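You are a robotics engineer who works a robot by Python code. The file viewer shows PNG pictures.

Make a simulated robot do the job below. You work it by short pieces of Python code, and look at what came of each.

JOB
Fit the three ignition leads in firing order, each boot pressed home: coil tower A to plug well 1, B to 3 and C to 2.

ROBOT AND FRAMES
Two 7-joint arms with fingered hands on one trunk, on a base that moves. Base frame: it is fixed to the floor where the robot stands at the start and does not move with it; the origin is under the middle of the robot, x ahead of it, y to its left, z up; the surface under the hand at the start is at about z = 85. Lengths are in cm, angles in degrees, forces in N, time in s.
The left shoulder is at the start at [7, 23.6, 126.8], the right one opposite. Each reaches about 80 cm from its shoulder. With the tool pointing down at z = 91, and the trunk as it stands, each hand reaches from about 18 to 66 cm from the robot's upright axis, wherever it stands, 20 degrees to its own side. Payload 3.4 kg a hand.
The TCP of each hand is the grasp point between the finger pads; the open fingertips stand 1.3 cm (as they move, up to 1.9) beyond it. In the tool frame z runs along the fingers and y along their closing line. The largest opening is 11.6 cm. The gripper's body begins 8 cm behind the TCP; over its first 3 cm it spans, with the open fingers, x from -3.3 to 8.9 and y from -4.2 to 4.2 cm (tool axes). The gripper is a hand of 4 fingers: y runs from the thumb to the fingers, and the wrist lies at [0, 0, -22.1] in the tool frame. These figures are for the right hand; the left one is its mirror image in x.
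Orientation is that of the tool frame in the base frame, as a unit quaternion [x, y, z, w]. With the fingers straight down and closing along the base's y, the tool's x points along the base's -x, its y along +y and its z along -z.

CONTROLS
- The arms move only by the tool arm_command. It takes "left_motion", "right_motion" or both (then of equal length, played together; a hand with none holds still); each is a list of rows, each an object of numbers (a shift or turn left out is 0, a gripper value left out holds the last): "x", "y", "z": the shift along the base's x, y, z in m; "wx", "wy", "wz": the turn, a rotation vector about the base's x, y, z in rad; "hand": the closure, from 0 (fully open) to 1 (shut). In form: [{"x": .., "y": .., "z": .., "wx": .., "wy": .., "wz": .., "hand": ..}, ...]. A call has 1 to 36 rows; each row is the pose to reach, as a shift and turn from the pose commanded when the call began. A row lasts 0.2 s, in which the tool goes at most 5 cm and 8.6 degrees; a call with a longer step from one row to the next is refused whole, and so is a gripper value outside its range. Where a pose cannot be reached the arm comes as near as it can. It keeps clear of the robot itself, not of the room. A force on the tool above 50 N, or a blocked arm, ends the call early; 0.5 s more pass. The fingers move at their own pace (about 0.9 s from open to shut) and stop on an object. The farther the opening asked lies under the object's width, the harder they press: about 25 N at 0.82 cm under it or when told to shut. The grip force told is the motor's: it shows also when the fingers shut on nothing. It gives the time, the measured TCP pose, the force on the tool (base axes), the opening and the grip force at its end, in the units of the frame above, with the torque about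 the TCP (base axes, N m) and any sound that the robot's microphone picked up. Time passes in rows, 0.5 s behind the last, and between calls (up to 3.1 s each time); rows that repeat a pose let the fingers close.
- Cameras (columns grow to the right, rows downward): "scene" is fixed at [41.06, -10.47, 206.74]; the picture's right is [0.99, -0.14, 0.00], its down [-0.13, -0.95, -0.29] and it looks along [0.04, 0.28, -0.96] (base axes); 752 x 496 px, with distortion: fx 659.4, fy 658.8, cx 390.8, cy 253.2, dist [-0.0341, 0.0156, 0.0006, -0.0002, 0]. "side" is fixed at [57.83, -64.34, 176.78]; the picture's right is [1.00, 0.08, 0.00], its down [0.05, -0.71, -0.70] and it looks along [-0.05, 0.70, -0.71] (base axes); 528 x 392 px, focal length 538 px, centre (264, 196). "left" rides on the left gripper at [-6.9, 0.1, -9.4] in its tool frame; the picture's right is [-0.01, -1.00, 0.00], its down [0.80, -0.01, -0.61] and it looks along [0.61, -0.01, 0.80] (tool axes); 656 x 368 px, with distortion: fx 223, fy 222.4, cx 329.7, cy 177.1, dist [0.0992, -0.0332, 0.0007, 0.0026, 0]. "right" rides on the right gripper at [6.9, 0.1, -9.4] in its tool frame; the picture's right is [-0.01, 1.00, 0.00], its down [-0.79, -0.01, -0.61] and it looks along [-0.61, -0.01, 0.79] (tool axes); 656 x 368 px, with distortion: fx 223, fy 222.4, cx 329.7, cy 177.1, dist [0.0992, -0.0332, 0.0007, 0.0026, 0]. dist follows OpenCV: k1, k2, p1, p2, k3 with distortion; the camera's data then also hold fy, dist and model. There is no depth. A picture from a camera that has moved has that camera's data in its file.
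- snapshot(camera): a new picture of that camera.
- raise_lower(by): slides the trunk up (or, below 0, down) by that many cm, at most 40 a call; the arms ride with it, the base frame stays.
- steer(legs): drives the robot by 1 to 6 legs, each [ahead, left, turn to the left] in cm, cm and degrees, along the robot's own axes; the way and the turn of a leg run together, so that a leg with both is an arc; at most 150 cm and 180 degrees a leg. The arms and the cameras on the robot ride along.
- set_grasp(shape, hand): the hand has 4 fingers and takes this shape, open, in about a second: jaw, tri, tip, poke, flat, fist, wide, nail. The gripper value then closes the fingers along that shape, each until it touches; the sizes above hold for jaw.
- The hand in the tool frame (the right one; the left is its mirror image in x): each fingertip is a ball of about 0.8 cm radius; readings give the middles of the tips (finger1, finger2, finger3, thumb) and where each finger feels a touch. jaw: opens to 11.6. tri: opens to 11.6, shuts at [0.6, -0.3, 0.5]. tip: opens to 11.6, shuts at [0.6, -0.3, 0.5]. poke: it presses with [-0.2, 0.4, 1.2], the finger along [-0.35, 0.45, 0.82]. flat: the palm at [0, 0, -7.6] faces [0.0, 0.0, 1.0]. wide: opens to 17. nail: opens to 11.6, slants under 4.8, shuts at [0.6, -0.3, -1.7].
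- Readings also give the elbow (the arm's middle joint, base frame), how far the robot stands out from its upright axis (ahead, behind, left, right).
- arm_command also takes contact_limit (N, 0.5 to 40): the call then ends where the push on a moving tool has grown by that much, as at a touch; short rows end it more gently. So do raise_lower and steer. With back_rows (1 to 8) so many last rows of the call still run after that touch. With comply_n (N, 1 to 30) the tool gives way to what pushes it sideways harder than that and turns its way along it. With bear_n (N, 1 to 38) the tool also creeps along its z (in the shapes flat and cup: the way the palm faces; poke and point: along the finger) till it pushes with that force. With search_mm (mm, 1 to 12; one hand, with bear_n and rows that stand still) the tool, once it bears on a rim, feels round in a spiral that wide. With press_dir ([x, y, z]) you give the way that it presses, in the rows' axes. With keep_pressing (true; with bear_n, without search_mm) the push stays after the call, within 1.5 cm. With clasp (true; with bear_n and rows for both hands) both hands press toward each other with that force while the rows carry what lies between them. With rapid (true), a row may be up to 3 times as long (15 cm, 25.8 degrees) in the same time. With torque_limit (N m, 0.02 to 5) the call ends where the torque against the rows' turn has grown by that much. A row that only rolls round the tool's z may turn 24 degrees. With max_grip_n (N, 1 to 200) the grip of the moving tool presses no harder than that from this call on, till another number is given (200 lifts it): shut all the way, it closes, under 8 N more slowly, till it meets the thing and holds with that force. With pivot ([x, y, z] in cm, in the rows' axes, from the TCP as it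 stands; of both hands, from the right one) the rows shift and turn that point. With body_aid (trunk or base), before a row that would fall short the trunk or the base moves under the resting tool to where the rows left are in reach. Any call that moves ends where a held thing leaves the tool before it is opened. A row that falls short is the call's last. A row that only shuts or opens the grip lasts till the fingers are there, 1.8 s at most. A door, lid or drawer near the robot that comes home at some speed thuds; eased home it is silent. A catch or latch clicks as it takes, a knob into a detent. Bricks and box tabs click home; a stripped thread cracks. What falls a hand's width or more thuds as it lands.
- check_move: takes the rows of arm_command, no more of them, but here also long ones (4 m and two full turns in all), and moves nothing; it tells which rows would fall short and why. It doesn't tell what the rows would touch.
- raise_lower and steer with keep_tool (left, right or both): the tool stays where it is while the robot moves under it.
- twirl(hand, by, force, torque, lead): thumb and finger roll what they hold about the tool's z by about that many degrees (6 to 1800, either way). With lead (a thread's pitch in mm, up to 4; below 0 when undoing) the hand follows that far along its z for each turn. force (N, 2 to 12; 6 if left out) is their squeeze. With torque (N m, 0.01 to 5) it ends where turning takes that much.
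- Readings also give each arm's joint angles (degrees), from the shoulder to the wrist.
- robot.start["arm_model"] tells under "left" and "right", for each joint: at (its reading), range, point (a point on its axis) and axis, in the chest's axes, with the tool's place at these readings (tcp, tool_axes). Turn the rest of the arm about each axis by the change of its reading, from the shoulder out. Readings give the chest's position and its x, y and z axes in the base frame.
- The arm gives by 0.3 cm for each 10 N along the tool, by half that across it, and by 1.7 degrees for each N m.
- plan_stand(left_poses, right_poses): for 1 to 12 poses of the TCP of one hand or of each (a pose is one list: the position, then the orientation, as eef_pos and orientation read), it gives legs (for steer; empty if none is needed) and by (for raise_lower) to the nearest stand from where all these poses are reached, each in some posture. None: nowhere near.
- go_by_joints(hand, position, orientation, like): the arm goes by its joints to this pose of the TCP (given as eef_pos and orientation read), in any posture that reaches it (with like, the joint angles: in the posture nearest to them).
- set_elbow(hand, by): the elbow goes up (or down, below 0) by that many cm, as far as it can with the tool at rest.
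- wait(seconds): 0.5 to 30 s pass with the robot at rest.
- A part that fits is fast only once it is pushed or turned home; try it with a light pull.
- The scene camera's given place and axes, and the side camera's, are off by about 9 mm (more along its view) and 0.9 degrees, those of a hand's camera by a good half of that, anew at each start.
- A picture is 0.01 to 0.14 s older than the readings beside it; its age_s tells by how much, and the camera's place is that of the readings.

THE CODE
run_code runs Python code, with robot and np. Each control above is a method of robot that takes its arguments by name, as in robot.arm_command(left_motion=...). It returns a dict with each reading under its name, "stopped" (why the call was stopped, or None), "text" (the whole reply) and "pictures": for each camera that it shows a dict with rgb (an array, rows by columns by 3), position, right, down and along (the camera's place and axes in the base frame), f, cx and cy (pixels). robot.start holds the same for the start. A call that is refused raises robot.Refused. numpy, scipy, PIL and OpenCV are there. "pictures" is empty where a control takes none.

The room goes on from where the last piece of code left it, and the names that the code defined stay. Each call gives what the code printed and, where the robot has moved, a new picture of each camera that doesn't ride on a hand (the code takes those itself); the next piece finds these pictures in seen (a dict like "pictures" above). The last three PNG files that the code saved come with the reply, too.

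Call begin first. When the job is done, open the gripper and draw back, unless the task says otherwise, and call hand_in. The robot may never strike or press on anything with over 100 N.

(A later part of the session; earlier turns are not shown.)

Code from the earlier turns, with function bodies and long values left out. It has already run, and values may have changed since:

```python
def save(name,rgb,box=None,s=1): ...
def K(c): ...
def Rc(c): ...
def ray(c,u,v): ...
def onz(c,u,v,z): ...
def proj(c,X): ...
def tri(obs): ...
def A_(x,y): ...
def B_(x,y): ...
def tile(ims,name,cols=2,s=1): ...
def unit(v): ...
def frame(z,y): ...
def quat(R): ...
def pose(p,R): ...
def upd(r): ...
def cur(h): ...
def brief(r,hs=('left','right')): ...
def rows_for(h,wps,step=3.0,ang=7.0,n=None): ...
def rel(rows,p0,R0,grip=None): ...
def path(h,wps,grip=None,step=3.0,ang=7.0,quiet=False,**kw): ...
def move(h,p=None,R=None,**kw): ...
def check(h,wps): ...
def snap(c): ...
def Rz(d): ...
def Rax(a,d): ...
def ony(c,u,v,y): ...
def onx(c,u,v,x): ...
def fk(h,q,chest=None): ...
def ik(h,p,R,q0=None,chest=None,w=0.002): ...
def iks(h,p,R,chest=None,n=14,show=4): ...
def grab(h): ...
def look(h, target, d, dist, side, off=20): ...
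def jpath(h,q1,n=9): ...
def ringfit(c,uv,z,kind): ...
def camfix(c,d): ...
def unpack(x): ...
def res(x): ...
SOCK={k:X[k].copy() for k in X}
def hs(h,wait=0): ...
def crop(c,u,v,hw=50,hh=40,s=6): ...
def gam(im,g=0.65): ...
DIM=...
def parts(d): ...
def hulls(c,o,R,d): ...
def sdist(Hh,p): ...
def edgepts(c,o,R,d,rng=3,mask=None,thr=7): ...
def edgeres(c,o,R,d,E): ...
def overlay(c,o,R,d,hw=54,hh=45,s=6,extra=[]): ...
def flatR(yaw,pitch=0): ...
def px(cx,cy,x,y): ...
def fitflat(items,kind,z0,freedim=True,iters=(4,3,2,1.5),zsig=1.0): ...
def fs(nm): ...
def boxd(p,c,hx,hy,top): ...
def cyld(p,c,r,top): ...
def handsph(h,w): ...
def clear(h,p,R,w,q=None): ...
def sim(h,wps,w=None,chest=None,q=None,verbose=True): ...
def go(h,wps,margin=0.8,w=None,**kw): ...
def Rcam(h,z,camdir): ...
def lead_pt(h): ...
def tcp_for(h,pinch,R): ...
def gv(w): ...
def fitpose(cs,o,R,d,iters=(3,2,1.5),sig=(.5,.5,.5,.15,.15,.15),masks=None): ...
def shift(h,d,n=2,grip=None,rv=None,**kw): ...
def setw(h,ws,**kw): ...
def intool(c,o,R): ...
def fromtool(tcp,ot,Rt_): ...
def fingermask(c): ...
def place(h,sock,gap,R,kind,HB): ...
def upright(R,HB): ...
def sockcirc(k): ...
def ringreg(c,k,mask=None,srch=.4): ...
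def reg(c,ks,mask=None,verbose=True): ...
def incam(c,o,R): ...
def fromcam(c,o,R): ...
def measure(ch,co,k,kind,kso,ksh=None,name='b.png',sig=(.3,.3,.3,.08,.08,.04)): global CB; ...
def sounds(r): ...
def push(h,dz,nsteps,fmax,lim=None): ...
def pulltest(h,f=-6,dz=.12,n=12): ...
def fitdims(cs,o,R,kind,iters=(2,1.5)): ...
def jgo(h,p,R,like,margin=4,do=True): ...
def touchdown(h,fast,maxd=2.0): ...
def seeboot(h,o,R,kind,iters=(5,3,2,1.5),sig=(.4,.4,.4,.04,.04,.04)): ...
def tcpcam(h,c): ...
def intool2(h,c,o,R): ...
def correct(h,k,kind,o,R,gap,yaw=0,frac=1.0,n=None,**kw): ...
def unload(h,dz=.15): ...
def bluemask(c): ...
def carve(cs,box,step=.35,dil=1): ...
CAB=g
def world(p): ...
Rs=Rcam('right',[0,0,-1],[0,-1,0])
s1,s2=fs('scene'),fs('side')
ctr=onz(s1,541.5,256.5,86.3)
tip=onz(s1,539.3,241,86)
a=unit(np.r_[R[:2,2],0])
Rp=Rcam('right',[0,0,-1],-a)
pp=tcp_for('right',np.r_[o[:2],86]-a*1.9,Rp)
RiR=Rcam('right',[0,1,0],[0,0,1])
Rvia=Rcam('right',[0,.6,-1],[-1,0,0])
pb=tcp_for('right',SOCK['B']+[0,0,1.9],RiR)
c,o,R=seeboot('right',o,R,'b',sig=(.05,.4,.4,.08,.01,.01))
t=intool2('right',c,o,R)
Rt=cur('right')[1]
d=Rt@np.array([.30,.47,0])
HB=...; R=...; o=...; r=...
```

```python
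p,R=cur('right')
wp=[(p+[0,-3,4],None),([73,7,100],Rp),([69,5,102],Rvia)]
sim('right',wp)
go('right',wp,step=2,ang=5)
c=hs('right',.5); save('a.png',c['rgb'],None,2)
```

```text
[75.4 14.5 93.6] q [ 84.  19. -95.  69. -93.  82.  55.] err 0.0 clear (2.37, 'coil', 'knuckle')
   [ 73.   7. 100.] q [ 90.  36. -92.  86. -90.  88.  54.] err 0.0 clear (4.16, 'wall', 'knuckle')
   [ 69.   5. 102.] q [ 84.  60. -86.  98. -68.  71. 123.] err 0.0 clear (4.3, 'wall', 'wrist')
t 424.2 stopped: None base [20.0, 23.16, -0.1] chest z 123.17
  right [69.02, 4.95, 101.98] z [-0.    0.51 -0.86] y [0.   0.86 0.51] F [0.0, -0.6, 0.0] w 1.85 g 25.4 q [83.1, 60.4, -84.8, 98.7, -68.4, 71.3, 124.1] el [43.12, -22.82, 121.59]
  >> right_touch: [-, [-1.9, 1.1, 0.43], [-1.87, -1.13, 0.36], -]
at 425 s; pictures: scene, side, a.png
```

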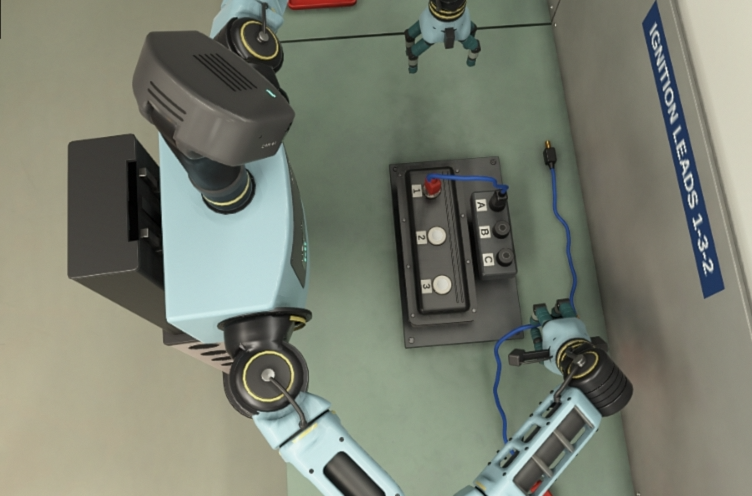

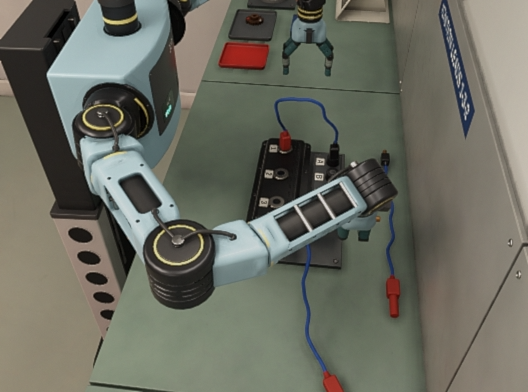

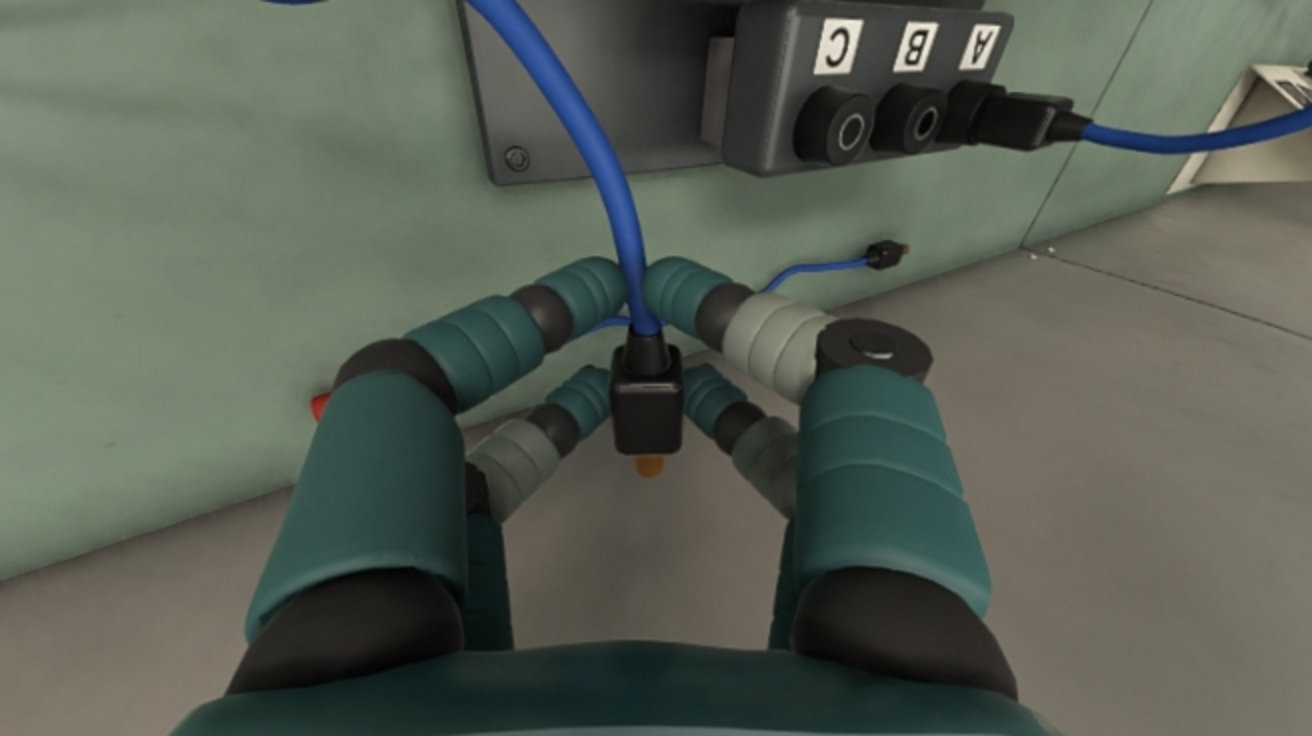

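```python
Ri2=upright(RiR,HB); pt=place('right','B',1.0,Ri2,'b',HB); print(pt,Ri2[:,2])
wp=[([68.5,9,103],Ri2)]
sim('right',wp)
go('right',wp,step=2,ang=5)
c=hs('right',.8); save('a.png',c['rgb'],None,2)
```

```text
[ 66.28  23.47 102.83] [-0.    1.   -0.01]
   [ 68.5   9.  103. ] q [ 58.  58. -81.  82.  -6.  67. 158.] err 0.0 clear (3.58, 'wall', 'wrist')
t 430.3 stopped: None base [20.0, 23.16, -0.1] chest z 123.17
  right [68.48, 8.96, 103.08] z [ 0.    1.   -0.01] y [ 1. -0.  0.] F [-0.1, -1.0, -0.3] w 1.85 g 24.5 q [56.6, 59.0, -79.3, 82.9, -6.6, 66.2, 158.2] el [41.37, -22.67, 114.38]
  >> right_touch: [-, [-1.85, 0.99, 0.45], [-1.9, -1.11, 0.42], -]
at 431 s; pictures: scene, side, a.png
```

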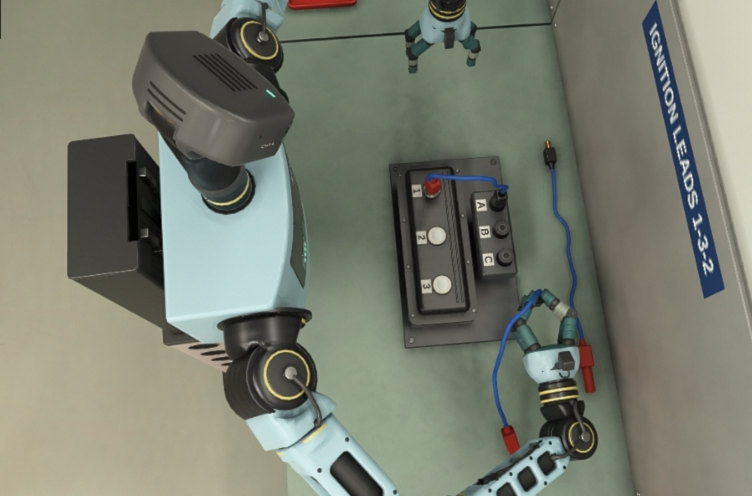

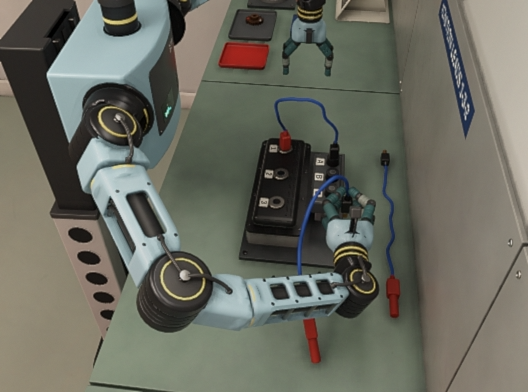

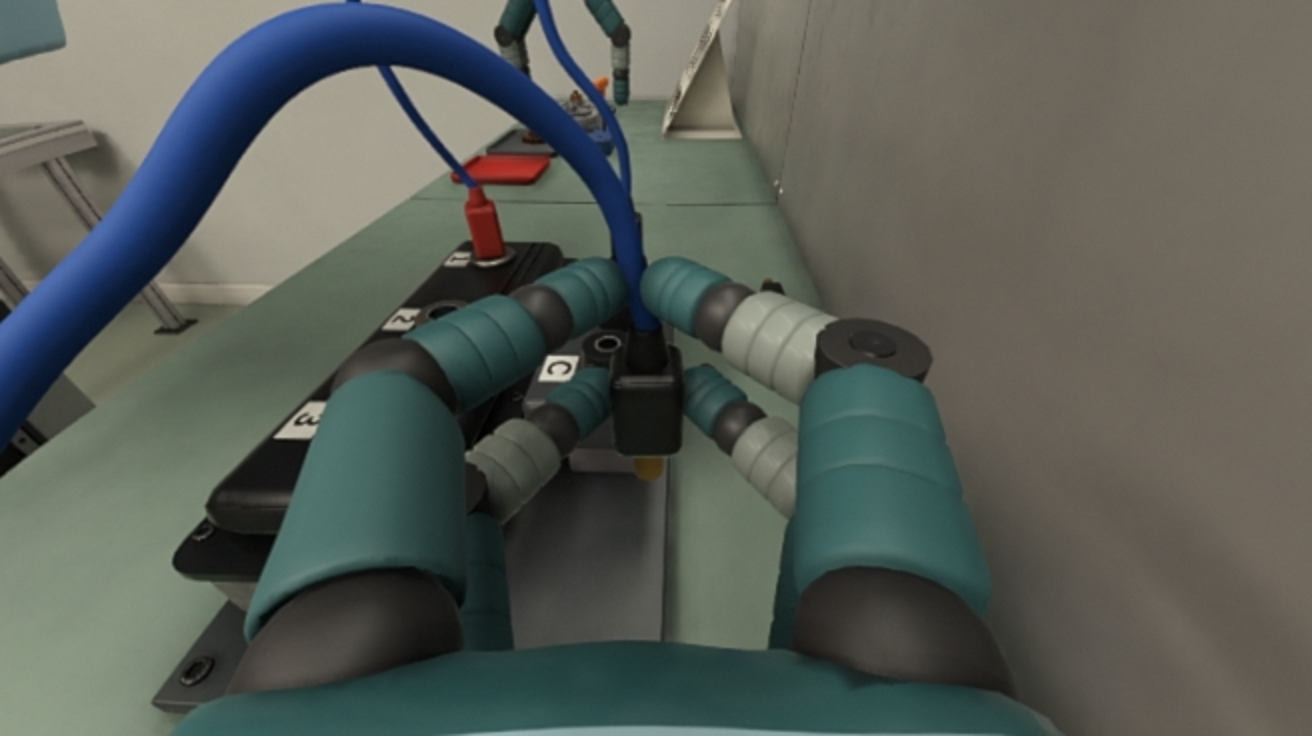

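```python
go('right',[(pt+[0,-5,.5],Ri2),(pt+[0,0,.3],Ri2),(pt,Ri2)],step=1.2,margin=.5)
p,R=look('left',SOCK['B']+[0,0,1.5],[.47,.77,.43],25,[0,0,-1],33); print(p,R[:,2])
sim('left',[([70,50,104],R),(p,R)],w=7)
go('left',[([70,50,104],R),(p,R)],w=9,grip=gv(7))
cr=hs('right',.6); cl=hs('left')
tile([cr['rgb'],cl['rgb']],'a.png')
o,R,cs=measure(cr,cl,'B','b',['B','C'],ksh=['B'])
```

```text
t 434.4 stopped: None base [20.0, 23.16, -0.1] chest z 123.17
  right [66.36, 23.55, 102.82] z [-0.    1.   -0.02] y [ 1.   -0.   -0.01] F [0.3, 0.1, -0.4] w 1.87 g 24.8 q [56.4, 46.9, -81.5, 93.8, -9.6, 43.5, 159.8] el [44.9, -18.37, 111.9]
  >> right_touch: [-, [-1.91, 1.18, 0.35], [-1.98, -1.1, 0.37], -]
[ 72.47  34.04 104.19] [-0.27 -0.45 -0.85]
   [ 70.  50. 104.] q [ 64.  46. -46.  71. -83. 112.  -6.] err 0.0 clear (5.77, 'wall', 'wrist')
   [ 72.5  34.  104.2] q [ 68.  26. -51.  68. -87. 105.   9.] err 0.0 clear (2.26, 'wall', 'wrist')
t 438.6 stopped: None base [20.0, 23.16, -0.1] chest z 123.34
  left [72.38, 34.02, 104.23] z [-0.27 -0.45 -0.85] y [-0.86  0.52 -0.  ] F [-0.2, 1.0, 0.0] w 6.93 g 0.0 q [71.7, 29.3, -58.3, 69.5, -81.4, 101.2, 8.8] el [51.6, 57.87, 116.79]
  >> right_touch: [-, [-1.91, 1.05, 0.39], [-1.88, -1.1, 0.49], -]
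  reg [('B', array([0.24, 0.22]), np.float64(1.21))]
  reg [('B', array([0.37, 0.27]), np.float64(0.33)), ('C', array([0.34, 0.3 ]), np.float64(0.19))]
tip-socket [-0.17 -0.23  1.03] axis [-0.01 -0.05 -1.  ] front gap 2.78
at 439 s; pictures: scene, side, a.png, b.png
```

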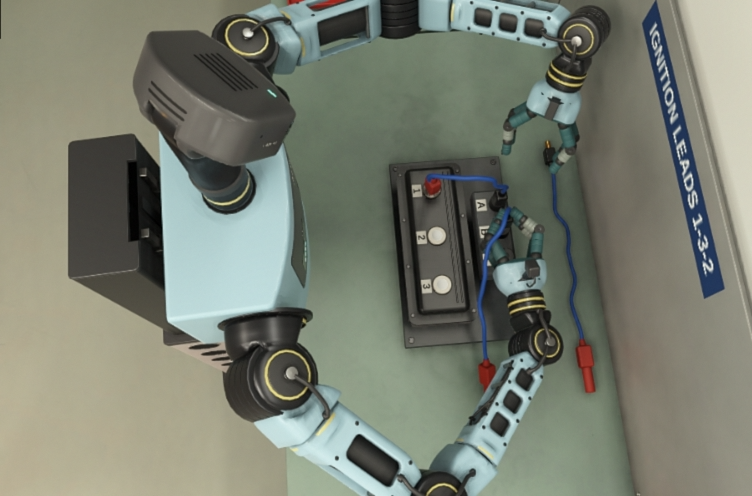

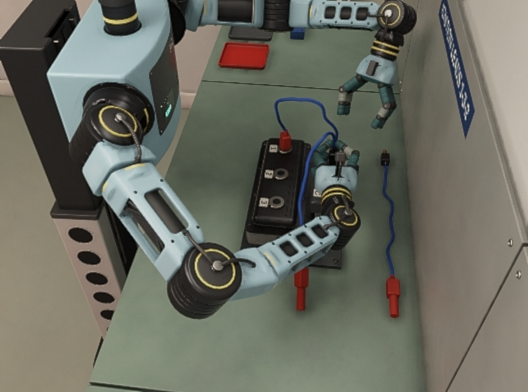

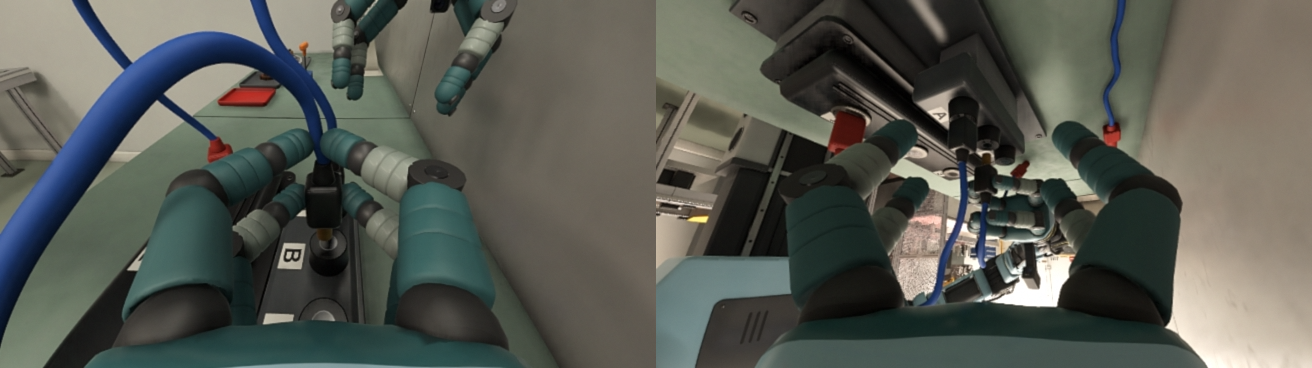

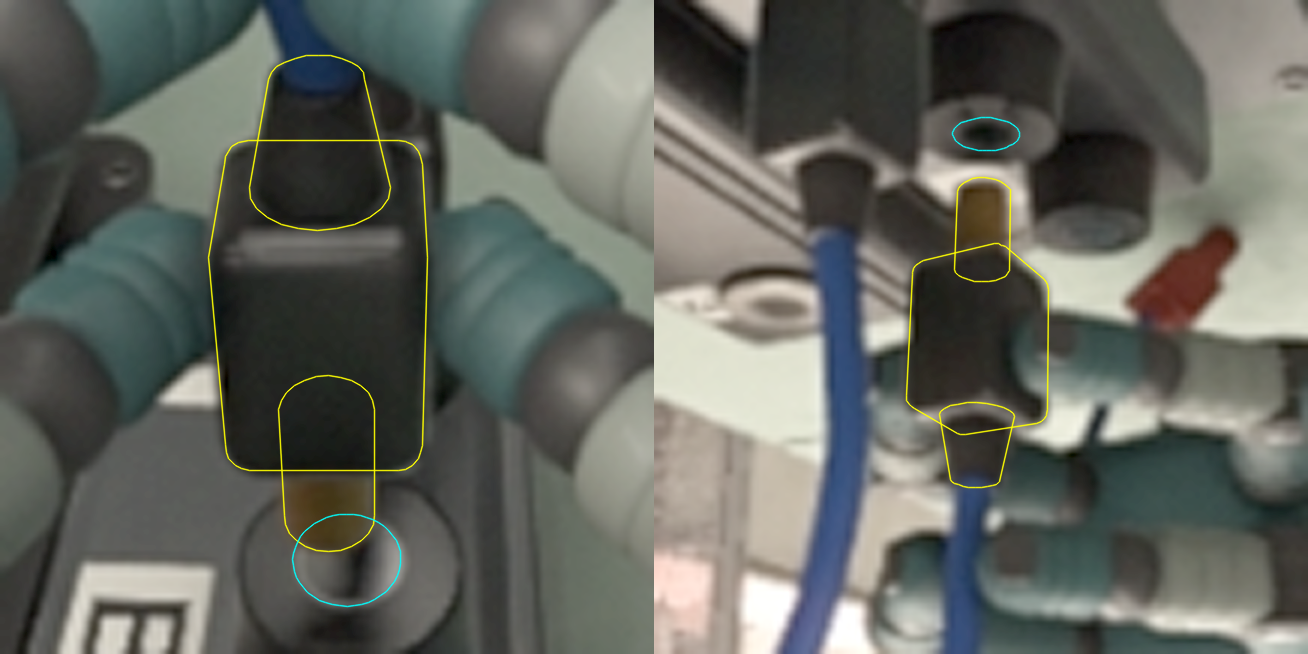

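```python
CB=incam(cs[0],o,R)
r=correct('right','B','b',o,R,0.4,frac=.5); brief(r,['right'])
cr=hs('right',.6); cl=hs('left')
o,R,cs=measure(cr,cl,'B','b',['B','C'],ksh=['B'])
```

```text
shift [ 0.15  0.08 -0.64] rot [ 1.53 -0.24  0.  ]
t 439.9 stopped: None base [20.0, 23.16, -0.1] chest z 123.34
  right [66.43, 23.65, 102.2] z [-0.    1.    0.01] y [ 1.    0.   -0.01] F [-0.3, -0.3, -0.6] w 1.83 g 25.4 q [54.4, 45.6, -80.6, 91.7, -8.6, 45.1, 157.4] el [44.63, -18.06, 111.41]
  >> right_touch: [-, [-1.88, 1.08, 0.44], [-1.96, -1.11, 0.38], -]
  reg [('B', array([0.16, 0.16]), np.float64(1.19))]
  reg [('B', array([-0.52,  0.09]), np.float64(0.47)), ('C', array([0.39, 0.3 ]), np.float64(0.36))]
tip-socket [ 0.03 -0.18  0.5 ] axis [-0.01 -0.01 -1.  ] front gap 2.25
at 441 s; pictures: scene, side, b.png
```

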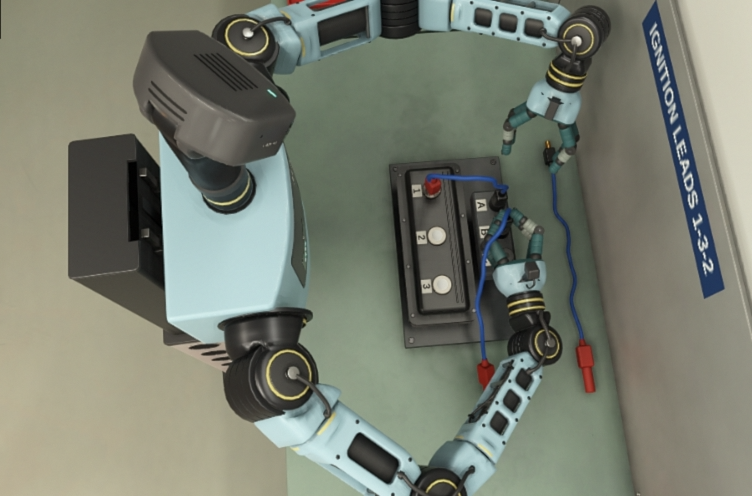

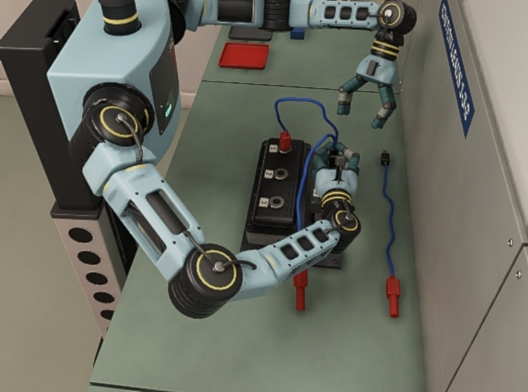

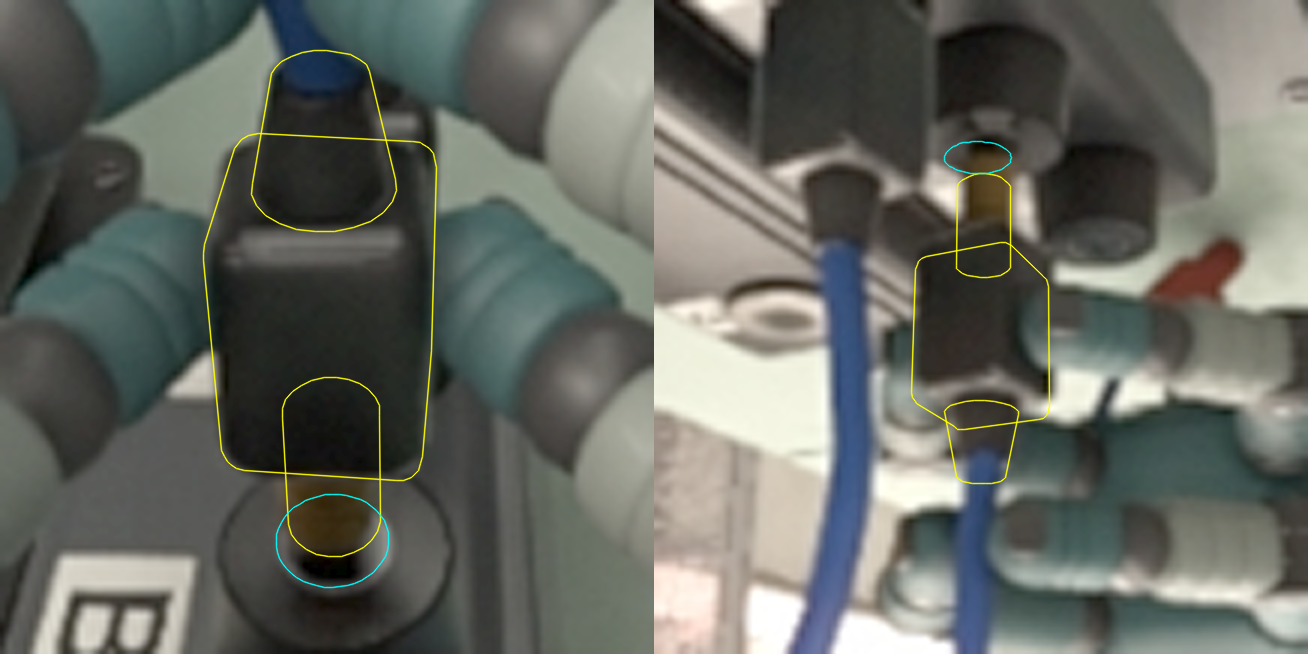

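```python
o,R,cs=measure(cr,cl,'B','b',['C'],ksh=['B'])
```

```text
reg [('B', array([0.16, 0.16]), np.float64(1.19))]
  reg [('C', array([0.39, 0.3 ]), np.float64(0.36))]
tip-socket [-0.05  0.09  0.2 ] axis [-0.01 -0.03 -1.  ] front gap 1.95
at 441 s; pictures: b.png
```

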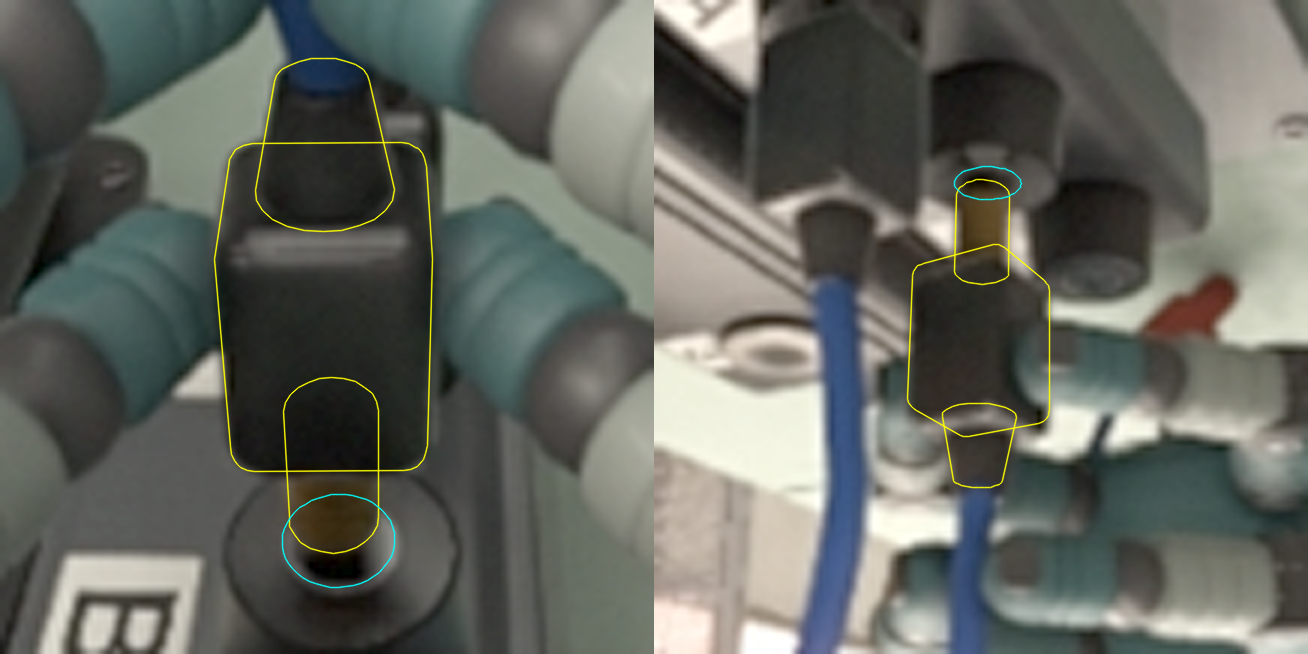

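```python
shift('right',[.05,-.06,0],n=1)
r=push('right',.25,8,7,lim=12)
cr=hs('right'); cl=hs('left')
tile([gam(crop(cr,325,210,54,54)),gam(crop(cl,*proj(cl,SOCK['B']+[0,0,1.5])[0].round(),54,54))],'b.png')
```

```text
0.25 [66.51, 23.48, 102.0] [-0.03 -0.08 -0.48] [0.01, -0.07, 0.0] 1.84 25.1  []
0.5 [66.5, 23.59, 101.64] [ 0.21 -0.36 -0.72] [0.03, -0.02, 0.0] 1.84 25.0  []
0.75 [66.48, 23.56, 101.44] [0.36 0.39 1.35] [0.08, -0.03, 0.03] 1.87 25.4  []
1.0 [66.63, 23.55, 101.3] [ 0.12 -0.3   1.85] [0.07, -0.05, 0.0] 1.87 24.3  []
1.25 [66.5, 23.61, 101.25] [ 0.   -0.12  4.6 ] [0.07, -0.01, -0.01] 1.87 24.8  []
1.5 [66.55, 23.65, 100.82] [ 0.15 -0.66  3.59] [0.05, -0.05, 0.01] 1.87 24.9  []
1.75 [66.49, 23.54, 100.6] [-0.12 -0.33  5.98] [0.08, -0.02, 0.01] 1.87 25.1  []
2.0 [66.59, 23.63, 100.52] [ 0.39 -1.01 10.4 ] [0.06, -0.03, -0.01] 1.87 25.3  []
at 451 s; pictures: scene, side, b.png
```

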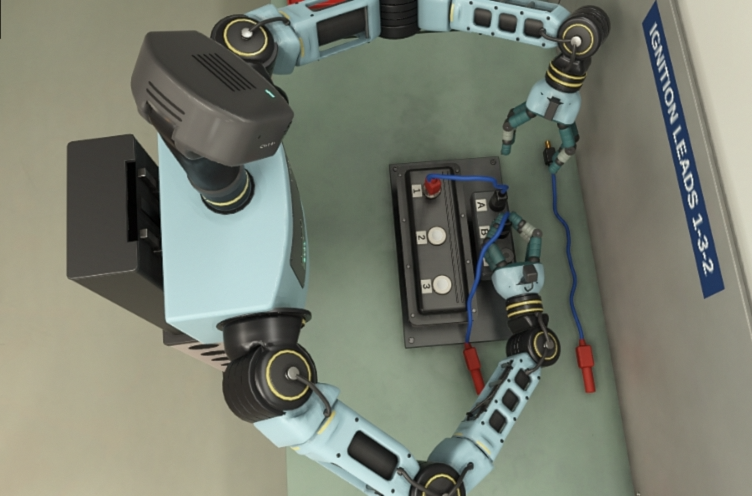

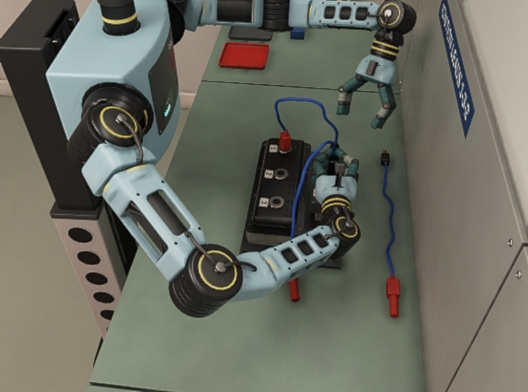

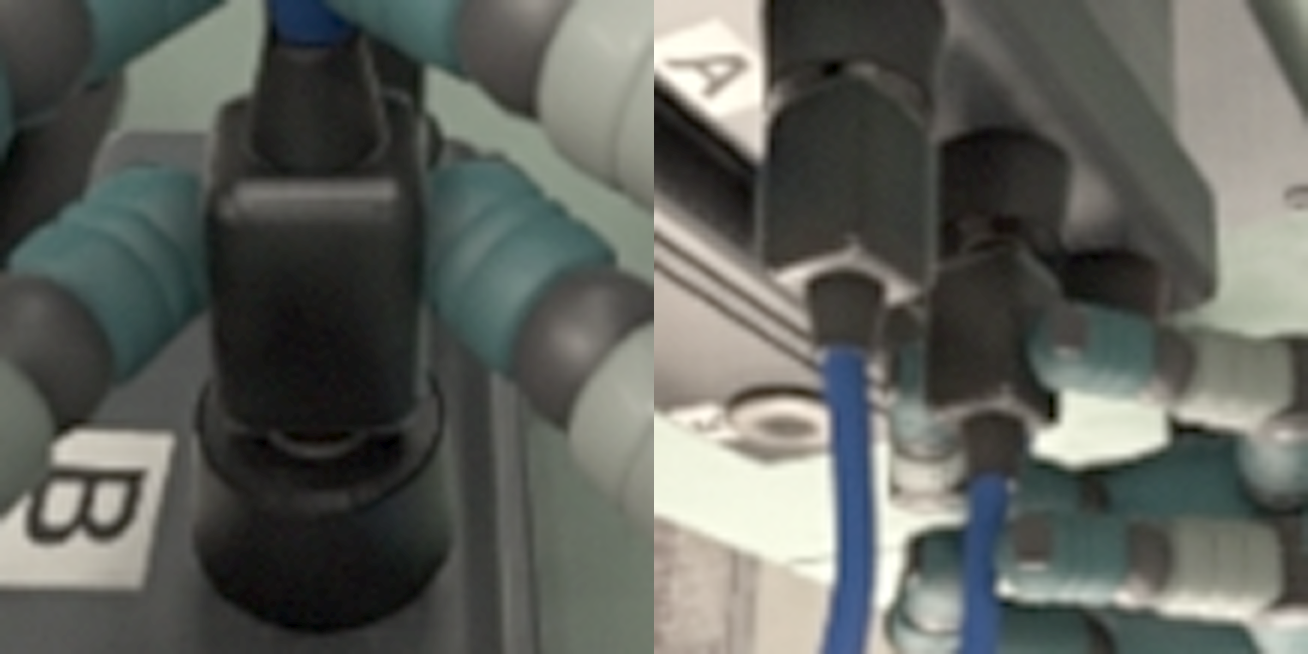

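```python
r=push('right',.2,6,26)
if sounds(r):
    r=push('right',.15,5,17)
    print([l for l in r['text'].split('\n') if 'touch' in l])
    unload('right'); r=pulltest('right',f=-5.5)
    r=push('right',.2,8,13); unload('right')
cr=hs('right'); cl=hs('left')
tile([gam(crop(cr,325,210,54,54)),gam(crop(cl,*proj(cl,SOCK['B']+[0,0,1.5])[0].round(),54,54))],'b.png')
```

```text
0.2 [66.55, 23.54, 100.43] [-0.25 -1.04 13.18] [0.09, -0.02, 0.03] 1.87 24.7  []
0.4 [66.4, 23.6, 100.44] [ 0.56 -0.9  15.96] [0.09, -0.05, 0.01] 1.87 24.6  []
0.6 [66.48, 23.51, 100.01] [ 0.42 -1.4  11.89] [0.1, -0.05, 0.03] 1.87 25.0  ['heard: snap']
0.15 [66.46, 23.49, 99.98] [ 0.09 -1.42 14.94] [0.11, -0.08, 0.0] 1.87 24.7  []
0.3 [66.39, 23.42, 100.01] [ 0.32 -2.82 20.96] [0.12, -0.11, 0.04] 1.87 24.7  []
['right_touch: [-, [-1.96, 1.1, 0.45], [-1.93, -1.09, 0.43], -]']
unloaded [-0.42, -1.19, 2.12] [66.61, 23.51, 99.91]
 up 0.12 99.93 [-1.39 -1.34 -0.77] []
 up 0.24 99.95 [-1.8  -1.93 -4.94] []
 up 0.36 100.1 [-1.69 -1.29 -9.74] []
0.2 [66.6, 23.48, 100.09] [-1.23 -0.3  -6.36] [-0.02, 0.0, 0.02] 1.87 24.9  []
0.4 [66.55, 23.48, 100.05] [ 1.31 -0.48  2.47] [0.04, -0.06, -0.04] 1.87 25.0  []
0.6 [66.45, 23.42, 100.1] [ 0.61 -0.84  5.94] [0.04, -0.05, -0.03] 1.87 24.7  []
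0.8 [66.44, 23.42, 100.05] [ 0.57 -1.28 10.41] [0.0, -0.04, 0.01] 1.87 24.8  []
1.0 [66.43, 23.55, 99.91] [ 0.9  -1.66 15.97] [0.09, -0.08, 0.02] 1.87 24.9  []
unloaded [-0.89, -2.1, 1.89] [66.54, 23.55, 100.04]
at 470 s; pictures: scene, side, b.png
```

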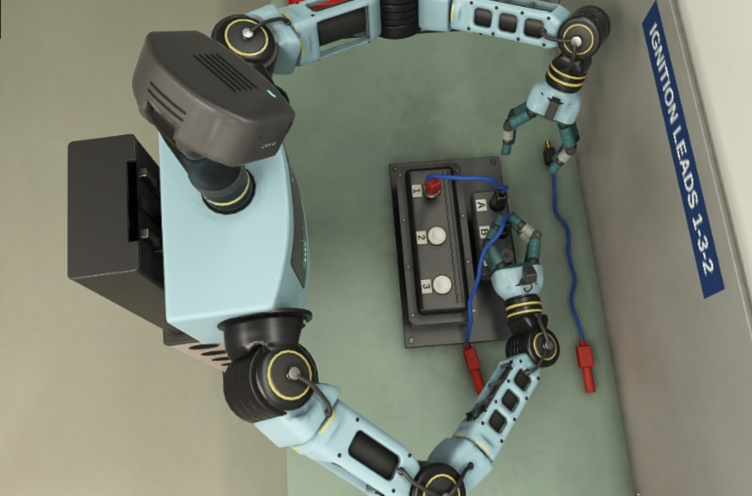

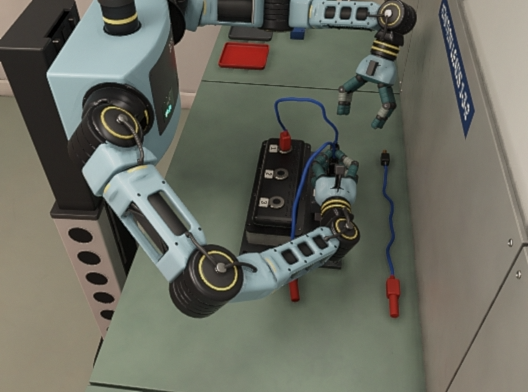

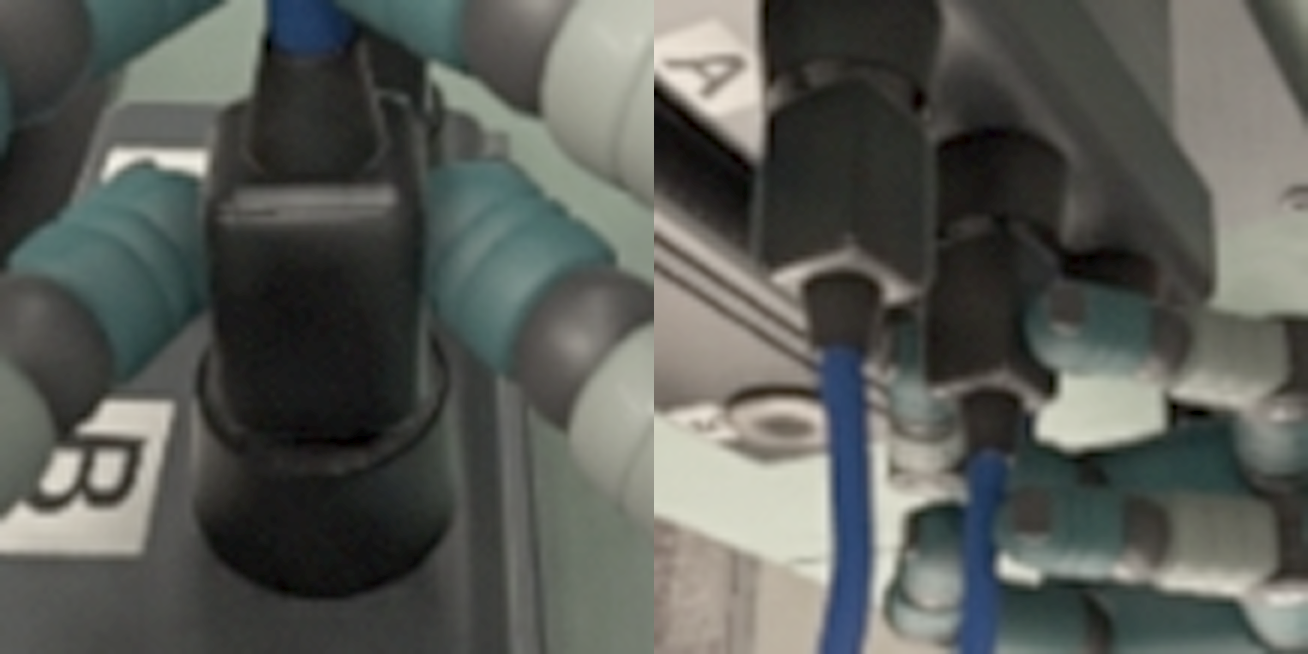

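```python
setw('right',[1.5,2.2,3,3.8,3.8])
r=shift('right',[0,-4,.3],n=5,contact_limit=4); brief(r,['right'])
r=shift('right',[6,-5,.5],n=8,contact_limit=4); brief(r,['right'])
FITTED=['A','w1','B']
go('left',[([70,50,106],None),([58,58,108],Rcam('left',[0,0,-1],[0,1,0]))])
cr=hs('right',.5); save('a.png',cr['rgb'],None,2)
```

```text
t 471.7 stopped: None base [20.0, 23.16, -0.1] chest z 123.38
  right [66.48, 23.68, 100.06] z [0.   1.   0.01] y [ 1.   -0.   -0.01] F [-0.3, -1.31, 0.96] w 3.69 g 0.0 q [52.4, 43.7, -80.9, 88.1, -8.5, 46.7, 154.7] el [44.7, -17.31, 110.42]
  tips [[1.83, 2.77, 0.54], [-1.91, 2.67, 0.48], [-1.95, -2.7, 0.56], [1.82, -2.77, 0.54]]
t 473.8 stopped: None base [20.0, 23.16, -0.1] chest z 123.38
  right [66.49, 19.56, 100.24] z [0.   1.   0.01] y [ 1.    0.   -0.01] F [0.3, 0.3, 0.1] w 3.69 g 0.0 q [52.1, 49.2, -80.2, 88.8, -7.6, 51.5, 154.6] el [43.37, -19.56, 111.2]
t 477.6 stopped: None base [20.0, 23.16, -0.1] chest z 123.38
  right [72.37, 14.54, 100.7] z [0.   1.   0.01] y [ 1.    0.   -0.01] F [0.5, -0.1, -0.3] w 3.69 g 0.0 q [57.0, 44.2, -79.6, 69.4, -7.7, 65.9, 157.7] el [45.66, -17.56, 112.27]
t 480.8 stopped: None base [20.0, 23.16, -0.1] chest z 123.25
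  left [57.89, 57.86, 107.99] z [ 0. -0. -1.] y [-1. -0.  0.] F [-0.3, 0.3, -0.3] w 6.93 g 0.0 q [69.5, 84.8, -55.2, 122.2, -83.9, 102.9, 37.8] el [32.37, 73.52, 123.09]
at 481 s; pictures: scene, side, a.png
```

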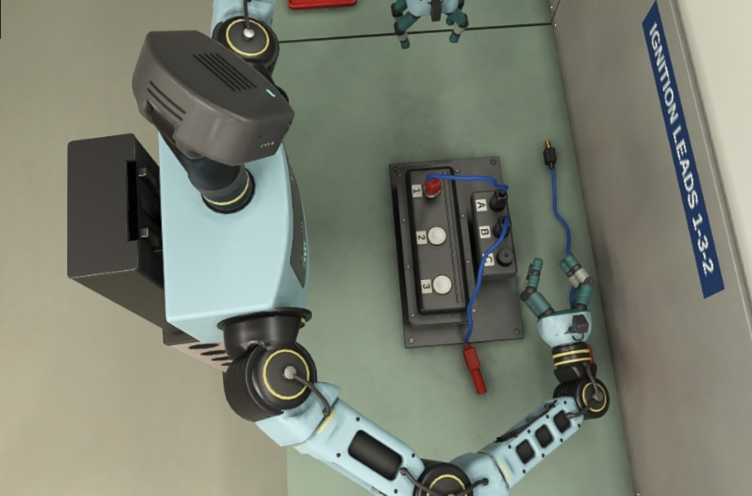

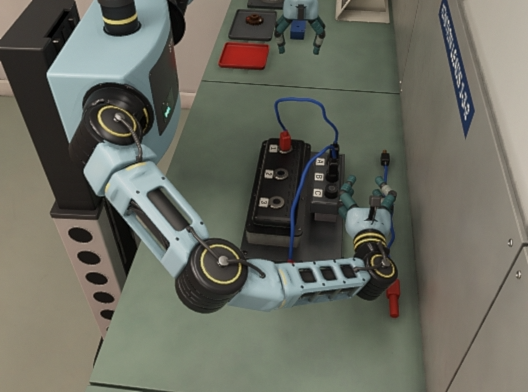

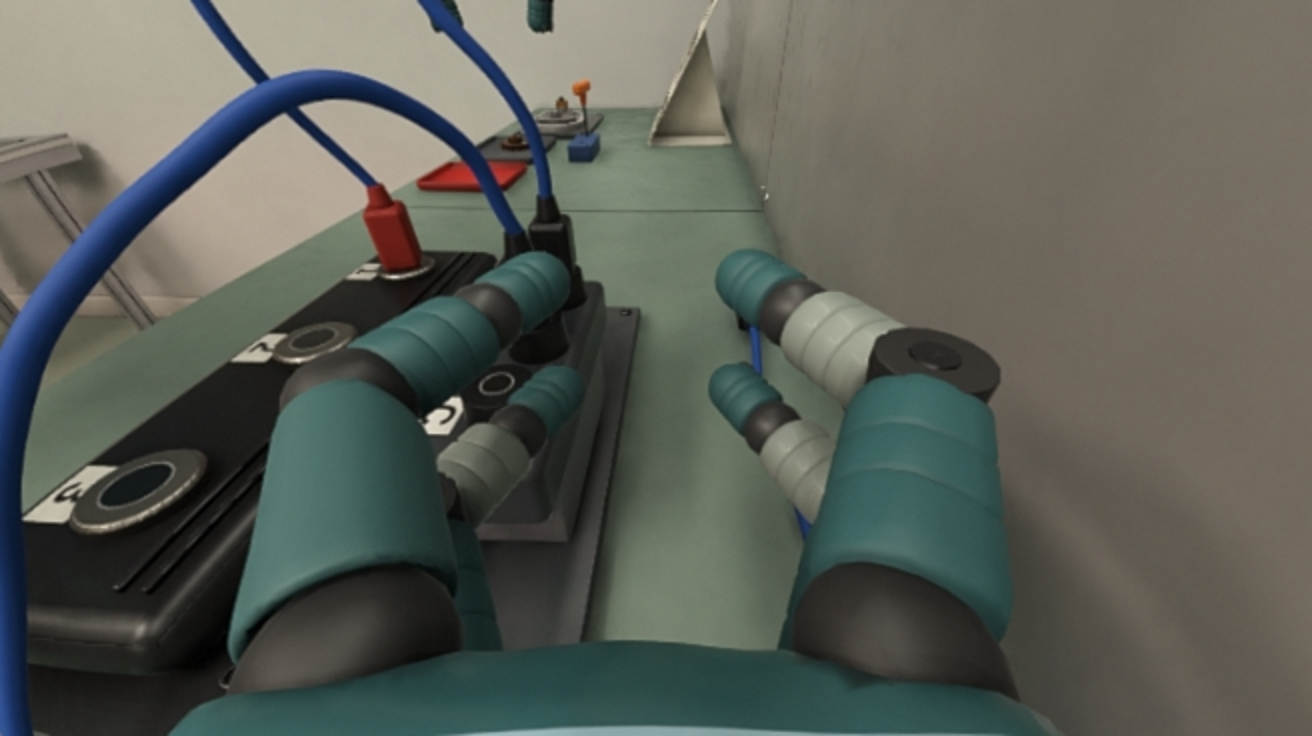

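```python
CAB1=CAB.copy()
CAB=np.r_[CAB1,[[66,23,103],[65,21,106],[63,18,107],[61.5,15,105],[60,12,101],[59.5,9,96],[59,7,91]]]
wp=[([71,0,104],None),([70,-6,104],Rvia),([68,-9,102],Rs)]
sim('right',wp); go('right',wp)
r=upd(robot.steer(legs=[[-14,-2.5,0]])); r=upd(robot.raise_lower(by=5)); brief(r)
s1,s2=fs('scene'),fs('side')
go('left',[([51,54,109],Rcam('left',[0,0,-1],[1,.3,0]))],grip=gv(4.5))
RxL=Rcam('left',[1,0,0],[0,0,1])
jgo('left',[63,54,109],RxL,[40,77,-77,115,128,50,36],do=False)
```

```text
[ 71.   0. 104.] q [ 59.  57. -78.  62.  -6.  85. 160.] err 0.0 clear (5.0, 'wall', 'wrist')
   [ 70.  -6. 104.] q [ 81.  67. -79.  87. -64.  82. 108.] err 0.0 clear (1.09, 'wall', 'wrist')
   [ 68.  -9. 102.] q [ 86.  65. -84. 100. -91.  93.  35.] err 0.0 clear (5.33, 'wall', 'wrist')
NOT MOVED right hand would fall short: row 13 (row 13: joint 3, 6 at its end (1 is at the shoulder); short by 0.7 cm and 276.0 degrees; another posture of the arm reaches the last pose; with body_aid the robot looks for a place from which the rows are in reach)
t 484.5 stopped: None base [6.62, 20.51, 0.0] chest z 128.35
  left [44.12, 55.43, 112.95] z [ 0. -0. -1.] y [-1. -0. -0.] F [-1.0, -0.6, 1.4] w 6.93 g 0.0 q [69.8, 84.8, -55.8, 122.2, -83.9, 102.8, 37.7] el [18.66, 71.26, 128.06]
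  right [58.56, 12.07, 105.78] z [-0.    1.    0.01] y [ 1.    0.   -0.01] F [0.0, 0.1, -0.6] w 3.69 g 0.0 q [57.0, 43.9, -79.5, 68.9, -7.8, 66.0, 157.8] el [31.72, -19.85, 116.88]
t 487.3 stopped: None base [6.63, 20.51, 0.0] chest z 128.22
  left [50.86, 54.06, 109.01] z [-0.  0. -1.] y [-0.29  0.96  0.  ] F [0.6, 0.4, 0.5] w 4.53 g 0.0 q [67.2, 69.9, -58.0, 108.3, -94.3, 102.5, -37.1] el [24.96, 69.04, 125.11]
[ 51.  54. 109.] [-0.  0. -1.] wr [ 51.  54. 131.] el [ 25.  69. 125.] (16.92, 'cable', 'knuckle')
[ 44.  45. 109.] [-0.3 -0.4 -0.9] wr [ 50.  54. 128.] el [ 24.  69. 125.] (11.81, 'cable', 'tip')
[ 39.  38. 114.] [-0.5 -0.7 -0.5] wr [ 50.  54. 125.] el [ 24.  70. 124.] (10.87, 'cable', 'knuckle')
[ 38.  35. 122.] [-0.5 -0.9  0. ] wr [ 49.  54. 122.] el [ 23.  70. 124.] (12.78, 'cable', 'knuckle')
[ 42.  35. 130.] [-0.3 -0.8  0.5] wr [ 48.  54. 119.] el [ 22.  70. 123.] (14.64, 'cable', 'knuckle')
[ 49.  39. 133.] [ 0.1 -0.7  0.7] wr [ 46.  54. 116.] el [ 22.  70. 123.] (15.69, 'cable', 'knuckle')
[ 57.  45. 130.] [ 0.6 -0.4  0.7] wr [ 45.  54. 114.] el [ 21.  70. 123.] (16.19, 'cable', 'knuckle')
[ 63.  50. 121.] [ 0.9 -0.2  0.4] wr [ 43.  54. 111.] el [ 20.  71. 123.] (16.59, 'cable', 'knuckle')
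[ 63.  54. 109.] [ 1. -0.  0.] wr [ 41.  54. 109.] el [ 19.  71. 123.] (14.7, 'bootw1', 'knuckle')
[ 42.  79. -76. 118. 131.  49.  34.] 0.0
at 487 s; pictures: scene, side
```

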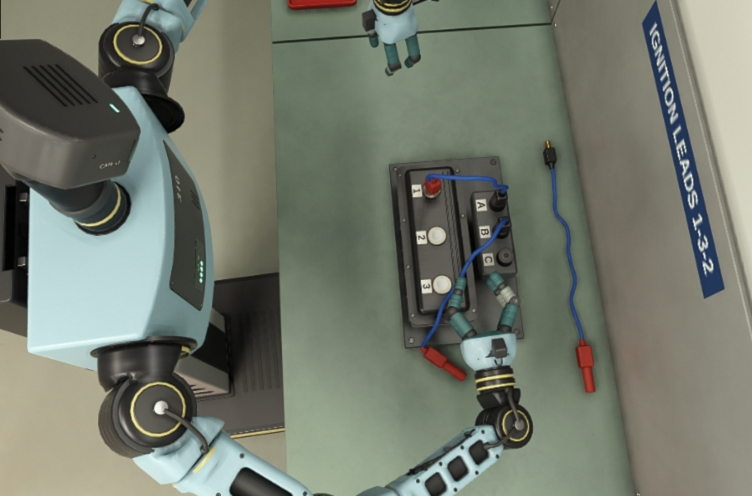

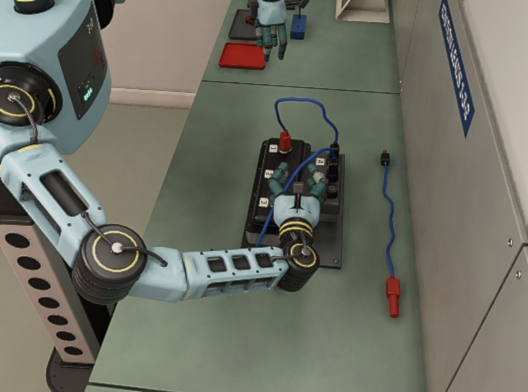

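```python
_go=go
def go(h,wps,**kw):
    r=_go(h,wps,**kw)
    if r is None: raise RuntimeError('move refused')
    if r['stopped'] or 'out of reach' in r['text']: raise RuntimeError('move ended early')
    return r
r=shift('right',[4,-3,0],n=5,contact_limit=4); brief(r,['right'])
CAB=CAB1.copy()
go('right',[([62,-2,106],None),([58,-8,104],Rvia)])
go('right',[([56,-12,102],Rs)])
jgo('left',[63,54,109],RxL,[40,77,-77,115,128,50,36])
cr=hs('right',.5); save('a.png',cr['rgb'],None,2)
```

```text
t 489.8 stopped: None base [6.63, 20.51, 0.0] chest z 128.22
  right [62.64, 8.98, 105.79] z [-0.    1.    0.01] y [ 1.    0.   -0.01] F [0.2, -0.7, -1.0] w 3.69 g 0.0 q [60.6, 36.1, -79.4, 49.2, -8.3, 77.9, 159.0] el [34.01, -16.97, 116.88]
t 494.2 stopped: None base [6.62, 20.51, 0.0] chest z 128.05
  right [57.94, -7.95, 103.94] z [-0.    0.51 -0.86] y [-0.    0.86  0.51] F [0.5, -0.2, -0.4] w 3.7 g 0.0 q [67.4, 61.8, -67.4, 81.8, -71.0, 81.7, 105.6] el [28.03, -25.81, 123.23]
t 497.5 stopped: None base [6.63, 20.51, 0.0] chest z 128.05
  right [55.92, -11.88, 102.01] z [ 0. -0. -1.] y [-1.    0.01 -0.  ] F [-0.9, 0.9, 0.1] w 3.7 g 0.1 q [72.3, 61.2, -73.8, 94.6, -98.4, 91.1, 32.2] el [28.52, -25.73, 124.26]
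[ 51.  54. 109.] [-0.  0. -1.] wr [ 51.  54. 131.] el [ 25.  69. 125.] (16.81, 'cable', 'knuckle')
[ 44.  45. 109.] [-0.3 -0.4 -0.9] wr [ 50.  54. 128.] el [ 24.  69. 124.] (11.76, 'cable', 'tip')
[ 39.  38. 114.] [-0.5 -0.7 -0.5] wr [ 50.  54. 125.] el [ 24.  70. 124.] (10.86, 'cable', 'knuckle')
[ 38.  35. 122.] [-0.5 -0.9  0. ] wr [ 49.  54. 122.] el [ 23.  70. 124.] (12.79, 'cable', 'knuckle')
[ 42.  35. 130.] [-0.3 -0.8  0.5] wr [ 48.  54. 119.] el [ 22.  70. 123.] (14.65, 'cable', 'knuckle')
[ 49.  39. 133.] [ 0.1 -0.7  0.7] wr [ 46.  54. 116.] el [ 22.  70. 123.] (15.7, 'cable', 'knuckle')
[ 57.  45. 130.] [ 0.6 -0.4  0.7] wr [ 45.  54. 114.] el [ 21.  70. 123.] (16.19, 'cable', 'knuckle')
[ 62.  50. 121.] [ 0.9 -0.2  0.4] wr [ 43.  54. 111.] el [ 20.  71. 123.] (16.59, 'cable', 'knuckle')
[ 63.  54. 109.] [ 1. -0.  0.] wr [ 41.  54. 109.] el [ 19.  71. 123.] (14.7, 'bootw1', 'knuckle')
[ 42.  79. -76. 118. 132.  48.  34.] 0.0
t 501.6 stopped: None base [6.63, 20.51, 0.0] chest z 128.1
  left [62.86, 54.02, 108.86] z [ 1. -0. -0.] y [ 0.  1. -0.] F [-0.3, -0.5, -0.4] w 4.57 g 0.0 q [36.6, 79.4, -70.3, 118.5, 131.1, 48.0, 33.2] el [18.96, 70.71, 122.97]
at 502 s; pictures: scene, side, a.png
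```

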